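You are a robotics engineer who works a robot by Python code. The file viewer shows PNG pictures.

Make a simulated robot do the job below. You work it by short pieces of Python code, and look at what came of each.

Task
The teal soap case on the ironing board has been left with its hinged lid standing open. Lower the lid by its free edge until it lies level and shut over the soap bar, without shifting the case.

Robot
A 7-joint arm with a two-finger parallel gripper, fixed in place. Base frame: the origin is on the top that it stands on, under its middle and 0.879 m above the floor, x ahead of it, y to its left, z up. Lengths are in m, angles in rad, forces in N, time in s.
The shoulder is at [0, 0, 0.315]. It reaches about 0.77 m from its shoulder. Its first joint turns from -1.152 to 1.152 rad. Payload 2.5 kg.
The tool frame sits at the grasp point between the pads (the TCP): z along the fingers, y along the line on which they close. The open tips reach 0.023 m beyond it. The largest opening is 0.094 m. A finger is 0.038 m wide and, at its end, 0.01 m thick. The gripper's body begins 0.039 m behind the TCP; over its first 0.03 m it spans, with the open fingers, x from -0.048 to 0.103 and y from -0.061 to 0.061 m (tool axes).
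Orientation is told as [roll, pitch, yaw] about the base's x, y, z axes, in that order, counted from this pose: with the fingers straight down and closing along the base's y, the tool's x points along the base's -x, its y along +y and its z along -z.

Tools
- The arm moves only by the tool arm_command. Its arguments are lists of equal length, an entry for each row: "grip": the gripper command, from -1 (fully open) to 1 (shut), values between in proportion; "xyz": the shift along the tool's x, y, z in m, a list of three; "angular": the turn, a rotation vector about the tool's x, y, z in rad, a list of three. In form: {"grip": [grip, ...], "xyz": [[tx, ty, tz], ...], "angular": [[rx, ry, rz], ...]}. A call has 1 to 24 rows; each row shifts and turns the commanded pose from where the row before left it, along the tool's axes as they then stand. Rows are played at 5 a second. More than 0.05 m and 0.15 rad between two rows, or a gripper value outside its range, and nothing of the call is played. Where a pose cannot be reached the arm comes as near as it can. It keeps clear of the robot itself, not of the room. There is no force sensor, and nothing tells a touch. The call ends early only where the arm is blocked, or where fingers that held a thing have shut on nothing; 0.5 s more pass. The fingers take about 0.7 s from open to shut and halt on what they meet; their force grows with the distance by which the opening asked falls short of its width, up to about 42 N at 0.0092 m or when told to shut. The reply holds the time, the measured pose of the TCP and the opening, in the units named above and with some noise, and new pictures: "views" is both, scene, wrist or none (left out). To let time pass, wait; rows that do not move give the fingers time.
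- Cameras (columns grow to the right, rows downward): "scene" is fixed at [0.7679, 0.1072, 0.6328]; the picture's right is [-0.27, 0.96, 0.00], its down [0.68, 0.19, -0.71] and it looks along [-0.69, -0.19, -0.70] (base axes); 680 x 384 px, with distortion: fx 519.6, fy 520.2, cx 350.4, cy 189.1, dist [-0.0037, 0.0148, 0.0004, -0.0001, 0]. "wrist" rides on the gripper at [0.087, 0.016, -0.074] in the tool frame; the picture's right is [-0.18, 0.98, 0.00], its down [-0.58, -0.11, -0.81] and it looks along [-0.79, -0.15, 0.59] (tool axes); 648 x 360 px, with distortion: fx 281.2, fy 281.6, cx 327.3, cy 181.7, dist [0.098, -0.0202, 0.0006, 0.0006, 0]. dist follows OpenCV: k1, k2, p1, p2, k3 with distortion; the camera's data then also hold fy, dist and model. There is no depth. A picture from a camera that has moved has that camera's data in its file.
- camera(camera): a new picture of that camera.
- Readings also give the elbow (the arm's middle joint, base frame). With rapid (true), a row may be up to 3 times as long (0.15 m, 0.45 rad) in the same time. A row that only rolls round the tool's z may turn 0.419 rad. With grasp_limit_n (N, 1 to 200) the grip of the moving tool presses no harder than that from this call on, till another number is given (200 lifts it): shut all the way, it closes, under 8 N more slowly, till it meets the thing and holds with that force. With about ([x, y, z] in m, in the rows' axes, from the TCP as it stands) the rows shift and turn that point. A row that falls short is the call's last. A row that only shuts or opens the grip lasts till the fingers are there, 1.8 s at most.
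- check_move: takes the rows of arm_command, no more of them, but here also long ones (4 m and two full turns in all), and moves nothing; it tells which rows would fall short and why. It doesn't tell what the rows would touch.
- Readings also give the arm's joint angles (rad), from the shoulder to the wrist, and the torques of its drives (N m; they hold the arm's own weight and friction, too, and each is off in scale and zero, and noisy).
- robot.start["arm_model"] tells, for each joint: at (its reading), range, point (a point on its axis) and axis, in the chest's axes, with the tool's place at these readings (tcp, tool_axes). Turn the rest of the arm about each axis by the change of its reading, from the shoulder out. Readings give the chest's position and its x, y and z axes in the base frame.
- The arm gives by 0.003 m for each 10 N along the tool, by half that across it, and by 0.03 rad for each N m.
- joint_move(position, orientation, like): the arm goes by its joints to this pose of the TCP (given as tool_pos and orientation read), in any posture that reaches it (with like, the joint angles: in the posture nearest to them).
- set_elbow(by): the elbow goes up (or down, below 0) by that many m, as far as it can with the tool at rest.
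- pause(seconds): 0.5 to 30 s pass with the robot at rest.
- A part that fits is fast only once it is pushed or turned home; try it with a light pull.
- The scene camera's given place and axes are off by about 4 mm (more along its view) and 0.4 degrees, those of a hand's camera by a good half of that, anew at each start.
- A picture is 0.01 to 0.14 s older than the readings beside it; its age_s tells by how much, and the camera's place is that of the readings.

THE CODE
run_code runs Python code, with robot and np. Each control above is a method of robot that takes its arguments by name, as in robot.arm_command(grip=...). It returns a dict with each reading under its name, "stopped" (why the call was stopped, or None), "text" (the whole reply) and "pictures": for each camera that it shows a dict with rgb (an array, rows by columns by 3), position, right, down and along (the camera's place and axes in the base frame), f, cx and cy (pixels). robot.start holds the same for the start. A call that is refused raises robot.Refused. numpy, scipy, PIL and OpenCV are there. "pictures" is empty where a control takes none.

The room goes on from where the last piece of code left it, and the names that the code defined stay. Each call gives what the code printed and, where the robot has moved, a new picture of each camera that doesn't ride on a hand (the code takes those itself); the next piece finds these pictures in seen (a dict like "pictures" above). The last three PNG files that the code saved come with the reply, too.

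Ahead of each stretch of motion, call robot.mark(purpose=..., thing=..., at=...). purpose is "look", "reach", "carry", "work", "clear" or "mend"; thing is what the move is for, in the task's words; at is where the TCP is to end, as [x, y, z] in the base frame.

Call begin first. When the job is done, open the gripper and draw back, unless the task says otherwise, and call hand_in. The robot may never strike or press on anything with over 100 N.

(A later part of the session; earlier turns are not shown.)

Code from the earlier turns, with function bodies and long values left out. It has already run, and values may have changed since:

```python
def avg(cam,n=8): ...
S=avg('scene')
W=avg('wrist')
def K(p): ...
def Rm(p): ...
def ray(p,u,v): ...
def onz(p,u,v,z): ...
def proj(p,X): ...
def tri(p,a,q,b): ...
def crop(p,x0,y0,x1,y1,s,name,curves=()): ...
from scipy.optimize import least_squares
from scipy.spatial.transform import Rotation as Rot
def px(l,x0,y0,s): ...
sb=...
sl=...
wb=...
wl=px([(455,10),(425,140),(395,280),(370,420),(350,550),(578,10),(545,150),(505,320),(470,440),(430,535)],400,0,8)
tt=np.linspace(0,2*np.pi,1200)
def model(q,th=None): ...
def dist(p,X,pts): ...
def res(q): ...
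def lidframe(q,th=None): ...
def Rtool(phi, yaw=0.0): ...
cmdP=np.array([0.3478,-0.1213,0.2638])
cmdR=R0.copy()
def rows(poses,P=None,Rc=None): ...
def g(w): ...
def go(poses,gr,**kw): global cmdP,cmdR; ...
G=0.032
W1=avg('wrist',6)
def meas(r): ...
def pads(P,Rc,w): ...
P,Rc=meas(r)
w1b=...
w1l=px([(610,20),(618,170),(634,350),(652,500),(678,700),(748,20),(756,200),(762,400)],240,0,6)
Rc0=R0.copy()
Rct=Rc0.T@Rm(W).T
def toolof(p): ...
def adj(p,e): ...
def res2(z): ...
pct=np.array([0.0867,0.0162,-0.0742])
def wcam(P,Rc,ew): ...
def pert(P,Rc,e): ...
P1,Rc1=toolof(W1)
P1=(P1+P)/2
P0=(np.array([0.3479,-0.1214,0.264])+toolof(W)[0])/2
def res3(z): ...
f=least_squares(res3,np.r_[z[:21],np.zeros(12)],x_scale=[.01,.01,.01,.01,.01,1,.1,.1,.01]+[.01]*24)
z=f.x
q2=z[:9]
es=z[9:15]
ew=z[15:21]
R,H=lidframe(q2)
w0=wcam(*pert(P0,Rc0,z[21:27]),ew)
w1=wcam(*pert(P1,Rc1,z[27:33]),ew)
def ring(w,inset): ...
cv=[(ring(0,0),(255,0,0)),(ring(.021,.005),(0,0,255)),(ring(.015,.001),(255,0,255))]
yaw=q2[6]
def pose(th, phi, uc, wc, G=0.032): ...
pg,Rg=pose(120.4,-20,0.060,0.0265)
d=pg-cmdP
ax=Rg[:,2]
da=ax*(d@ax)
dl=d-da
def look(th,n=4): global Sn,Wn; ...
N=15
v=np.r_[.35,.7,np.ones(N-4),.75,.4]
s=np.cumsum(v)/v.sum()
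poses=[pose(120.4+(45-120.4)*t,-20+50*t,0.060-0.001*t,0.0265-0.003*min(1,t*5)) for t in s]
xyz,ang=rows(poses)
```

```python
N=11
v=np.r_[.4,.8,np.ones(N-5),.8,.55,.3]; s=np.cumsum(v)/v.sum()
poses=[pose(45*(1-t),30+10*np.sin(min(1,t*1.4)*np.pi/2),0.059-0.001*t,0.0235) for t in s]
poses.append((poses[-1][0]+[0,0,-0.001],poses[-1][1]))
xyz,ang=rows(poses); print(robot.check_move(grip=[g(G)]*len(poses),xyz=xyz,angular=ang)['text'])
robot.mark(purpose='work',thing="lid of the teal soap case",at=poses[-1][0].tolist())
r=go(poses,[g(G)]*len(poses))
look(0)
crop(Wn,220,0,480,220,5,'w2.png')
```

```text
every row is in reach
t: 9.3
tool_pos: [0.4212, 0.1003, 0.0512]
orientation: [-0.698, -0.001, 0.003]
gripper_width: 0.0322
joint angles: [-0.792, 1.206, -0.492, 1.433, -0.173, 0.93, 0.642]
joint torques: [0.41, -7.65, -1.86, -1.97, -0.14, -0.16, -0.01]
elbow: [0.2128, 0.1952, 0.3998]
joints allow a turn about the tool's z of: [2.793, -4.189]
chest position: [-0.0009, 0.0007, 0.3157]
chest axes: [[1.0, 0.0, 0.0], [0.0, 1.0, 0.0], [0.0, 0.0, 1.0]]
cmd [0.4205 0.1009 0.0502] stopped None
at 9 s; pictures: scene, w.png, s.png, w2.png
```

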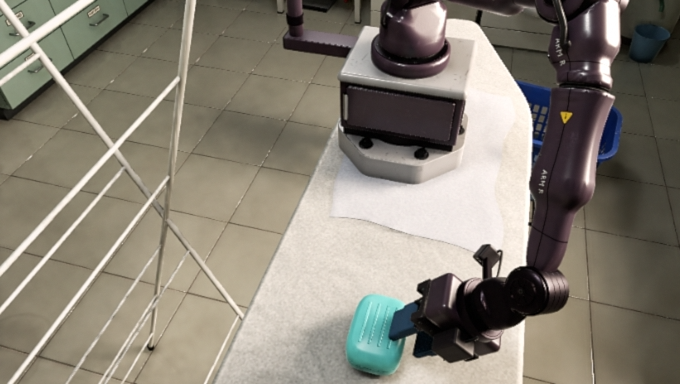

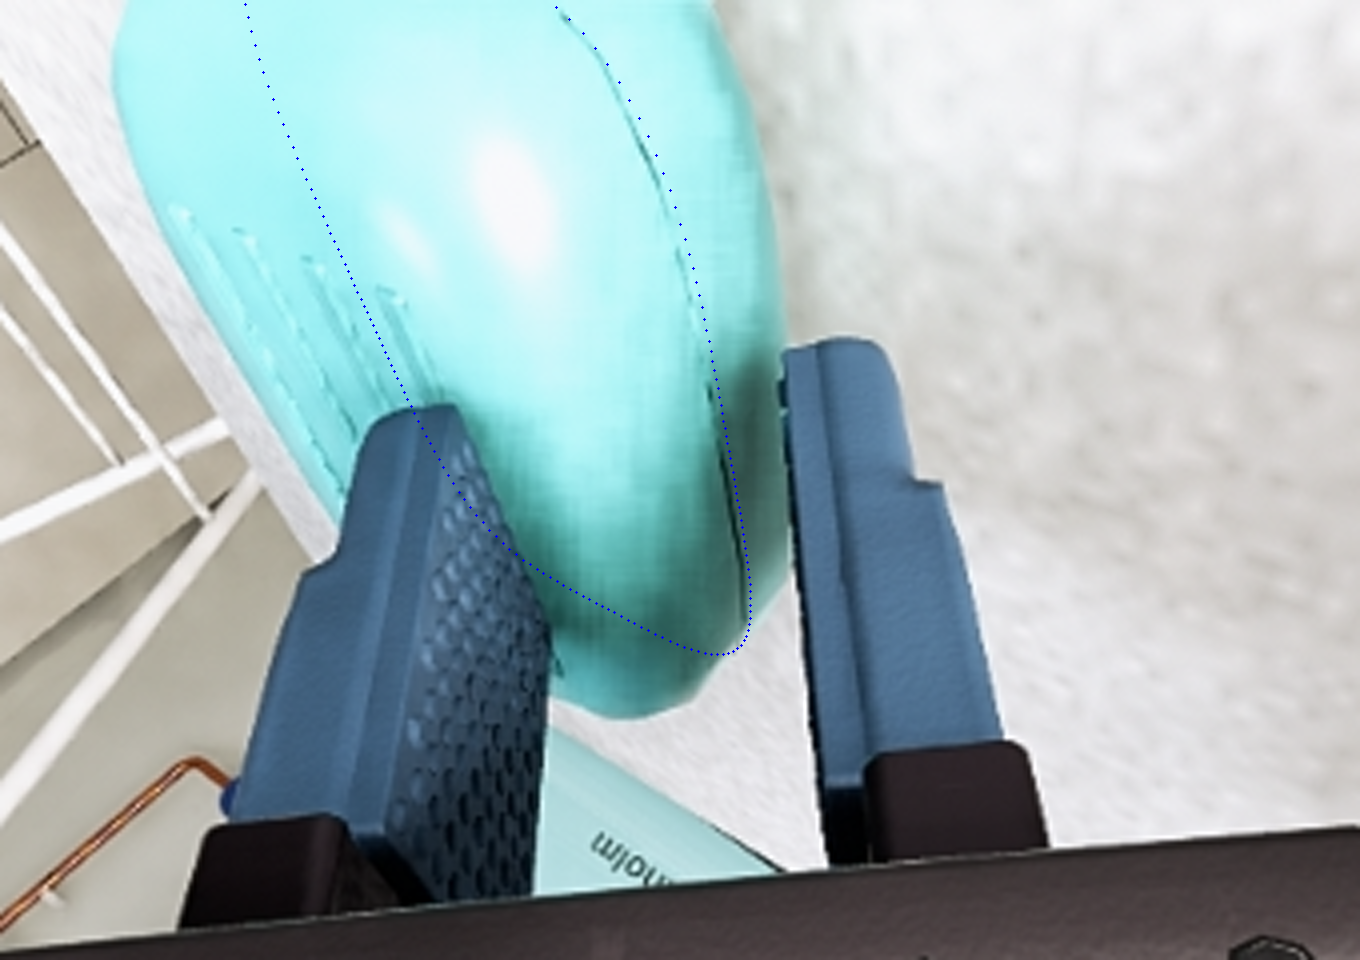

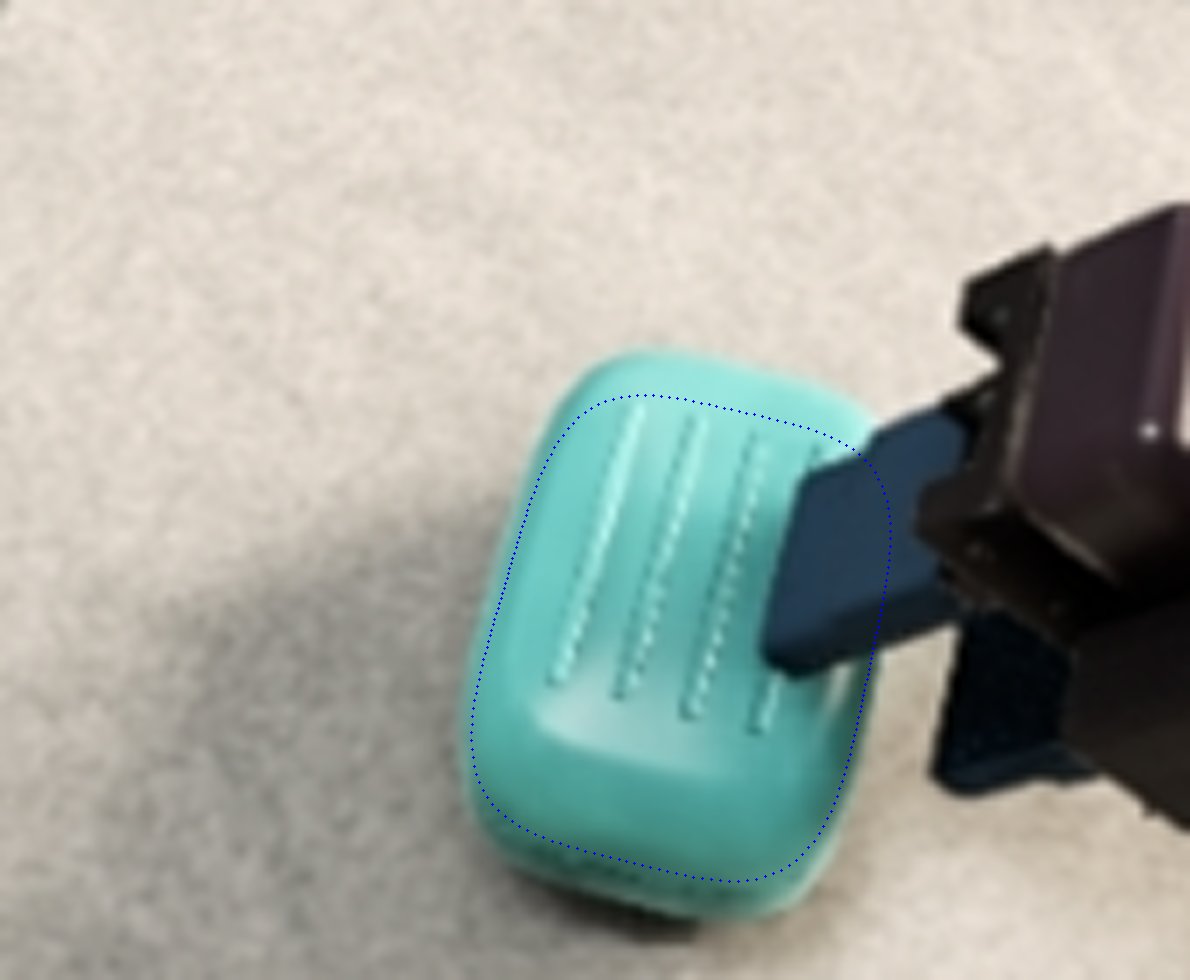

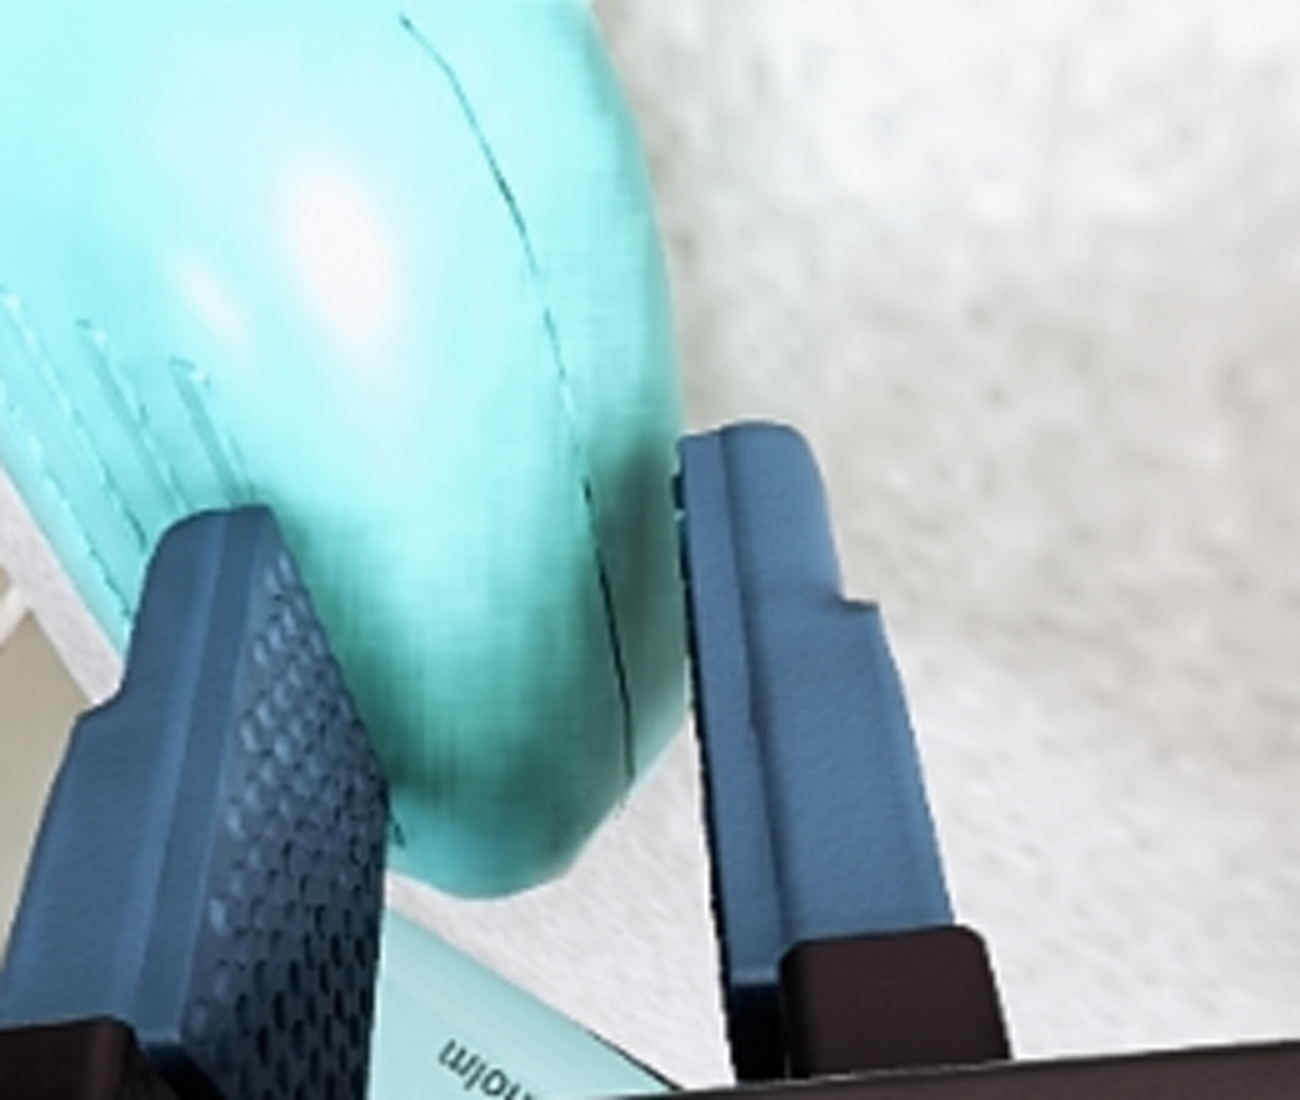

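```python
d=np.array([0,0.05,0.085])
ss=[.08,.26,.5,.74,.92,1]
poses=[(cmdP+d*t,cmdR) for t in ss]
robot.mark(purpose='clear',thing="teal soap case",at=poses[-1][0].tolist())
r=go(poses,[g(G),g(.04),g(.06),g(.08),-1,-1])
look(0)
crop(Wn,200,0,460,160,5,'w2.png')
```

```text
t: 10.9
tool_pos: [0.4218, 0.1518, 0.1329]
orientation: [-0.696, -0.001, 0.009]
gripper_width: 0.0941
joint angles: [-0.867, 1.051, -0.499, 1.382, -0.183, 1.145, 0.618]
joint torques: [0.31, -8.62, -2.15, -2.13, -0.33, 0.46, 0.04]
elbow: [0.1844, 0.2005, 0.4442]
joints allow a turn about the tool's z of: [2.618, -4.014]
chest position: [-0.0009, 0.0007, 0.3157]
chest axes: [[1.0, 0.0, 0.0], [0.0, 1.0, 0.0], [0.0, 0.0, 1.0]]
cmd [0.4205 0.1509 0.1352] stopped None
at 11 s; pictures: scene, w.png, s.png, w2.png
```

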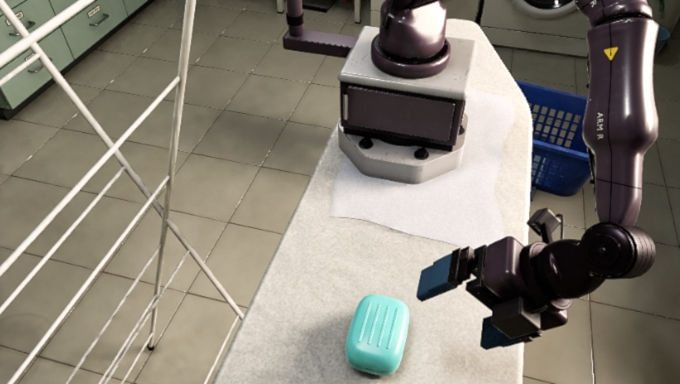

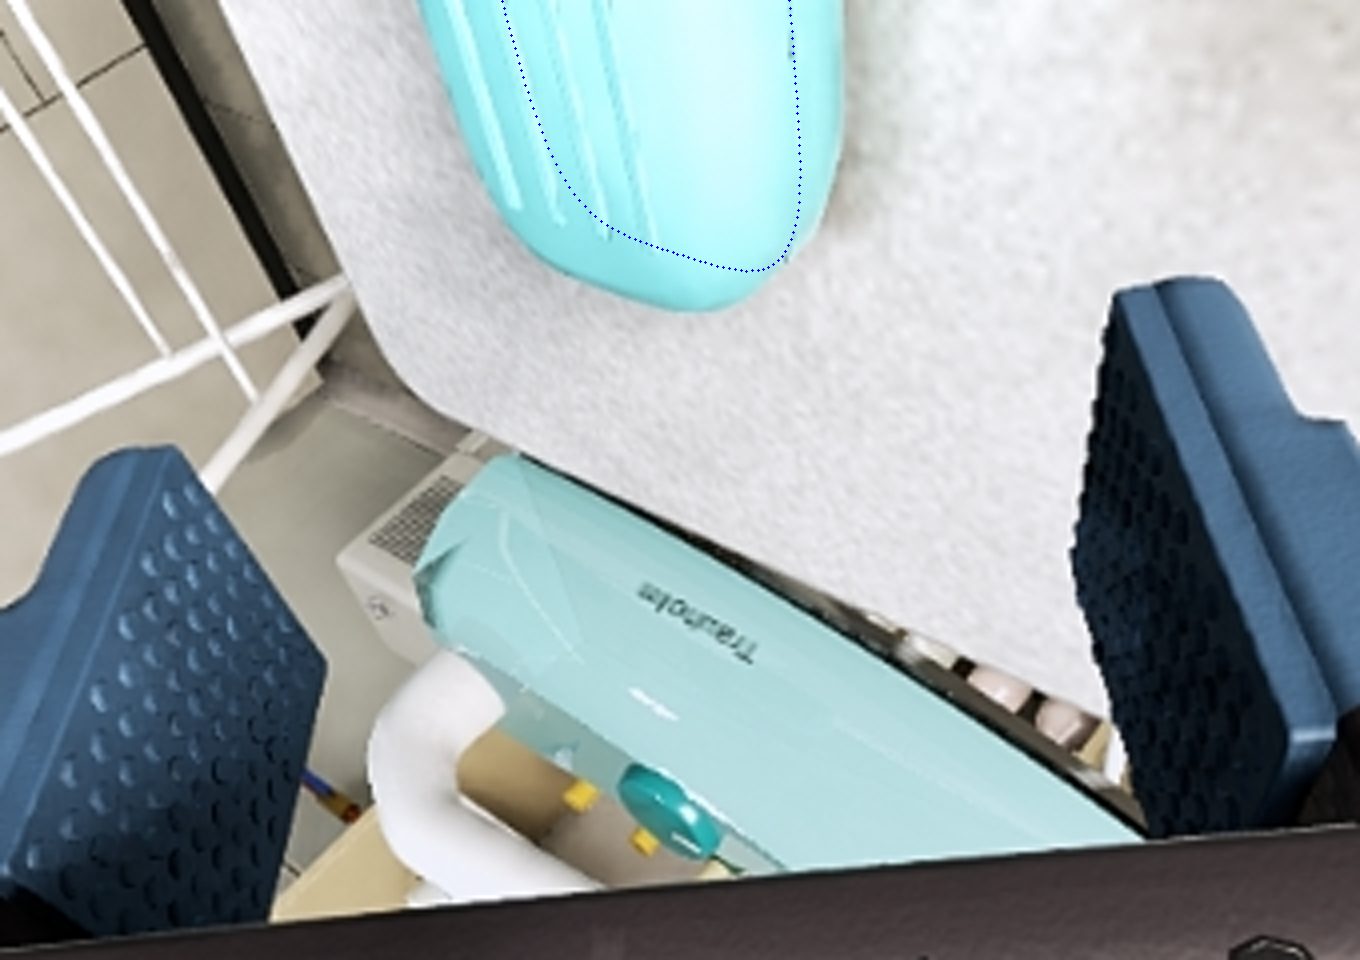

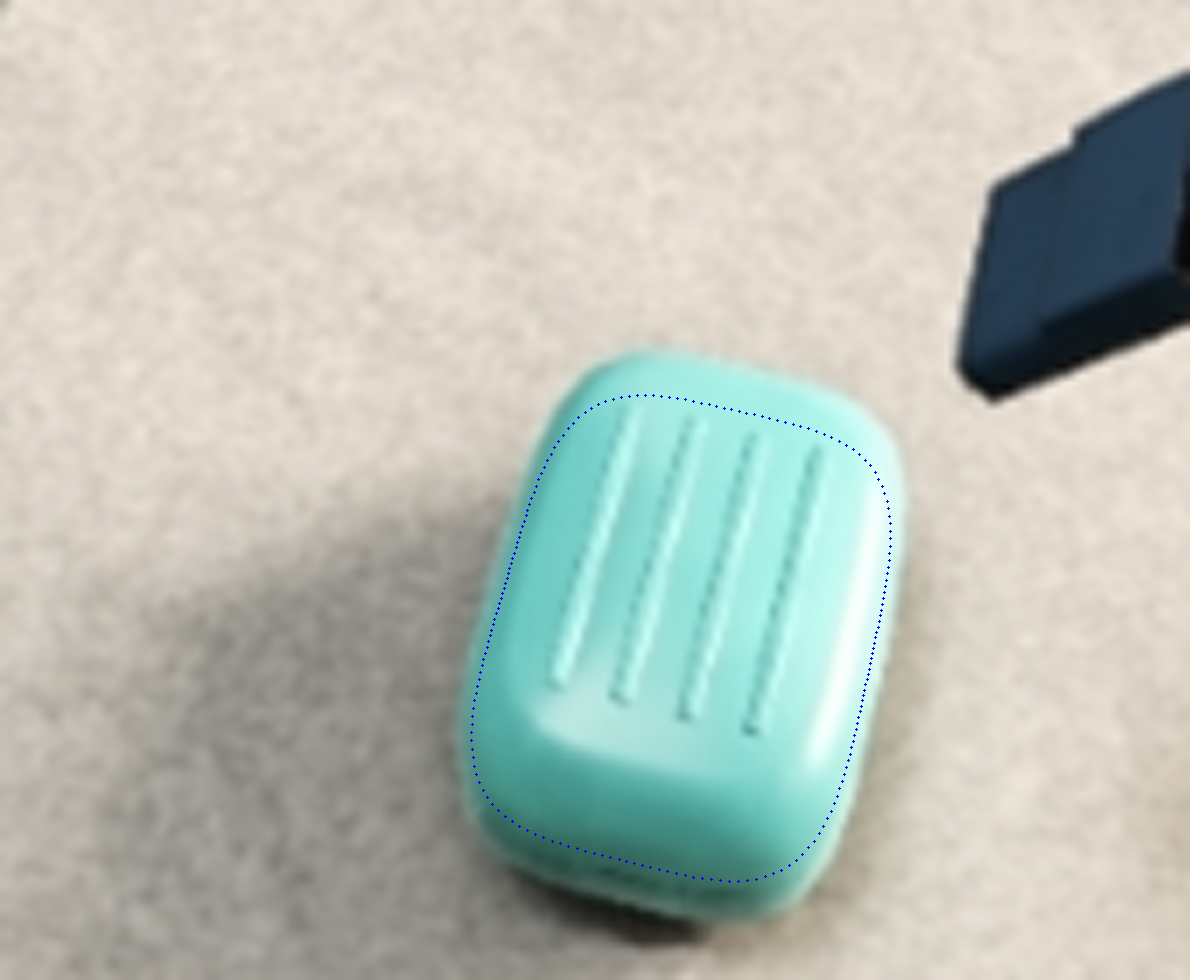

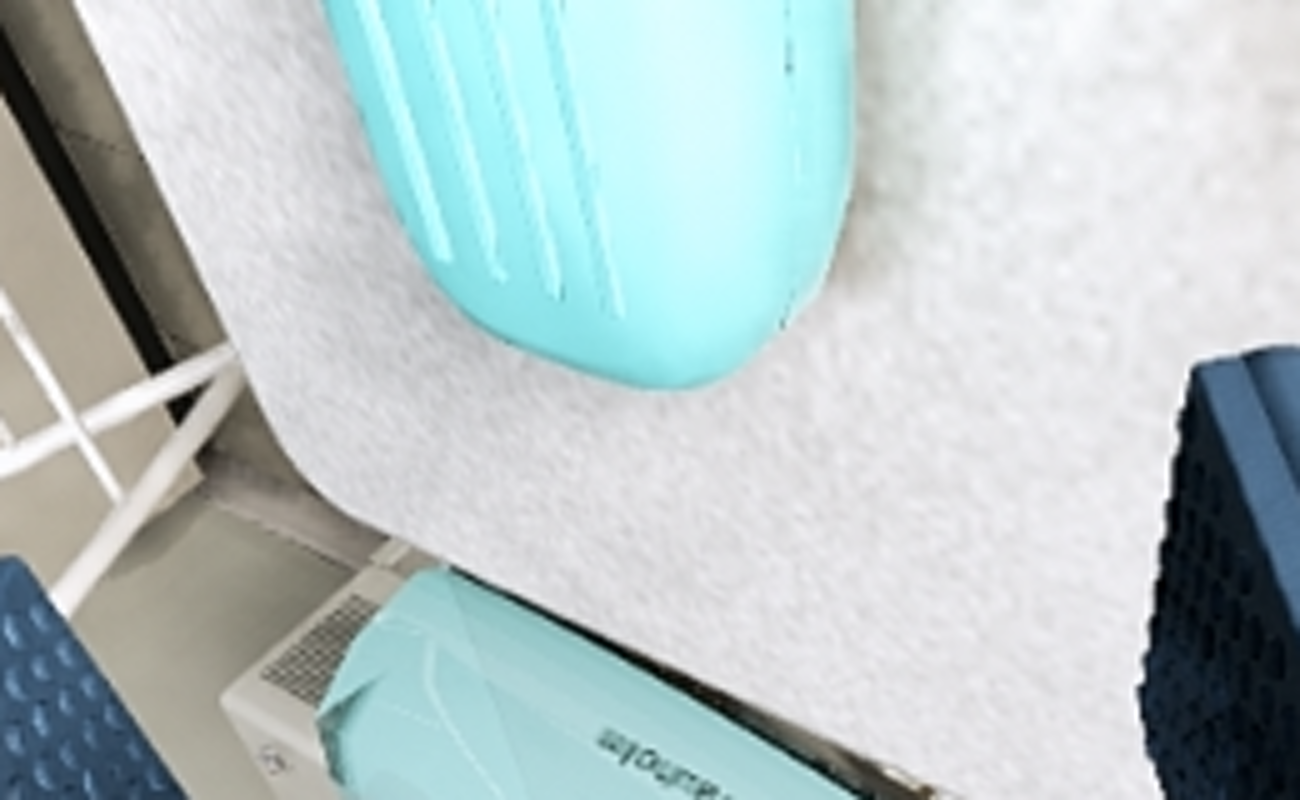

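Request:
hand_in()

```text
Handed in.
```

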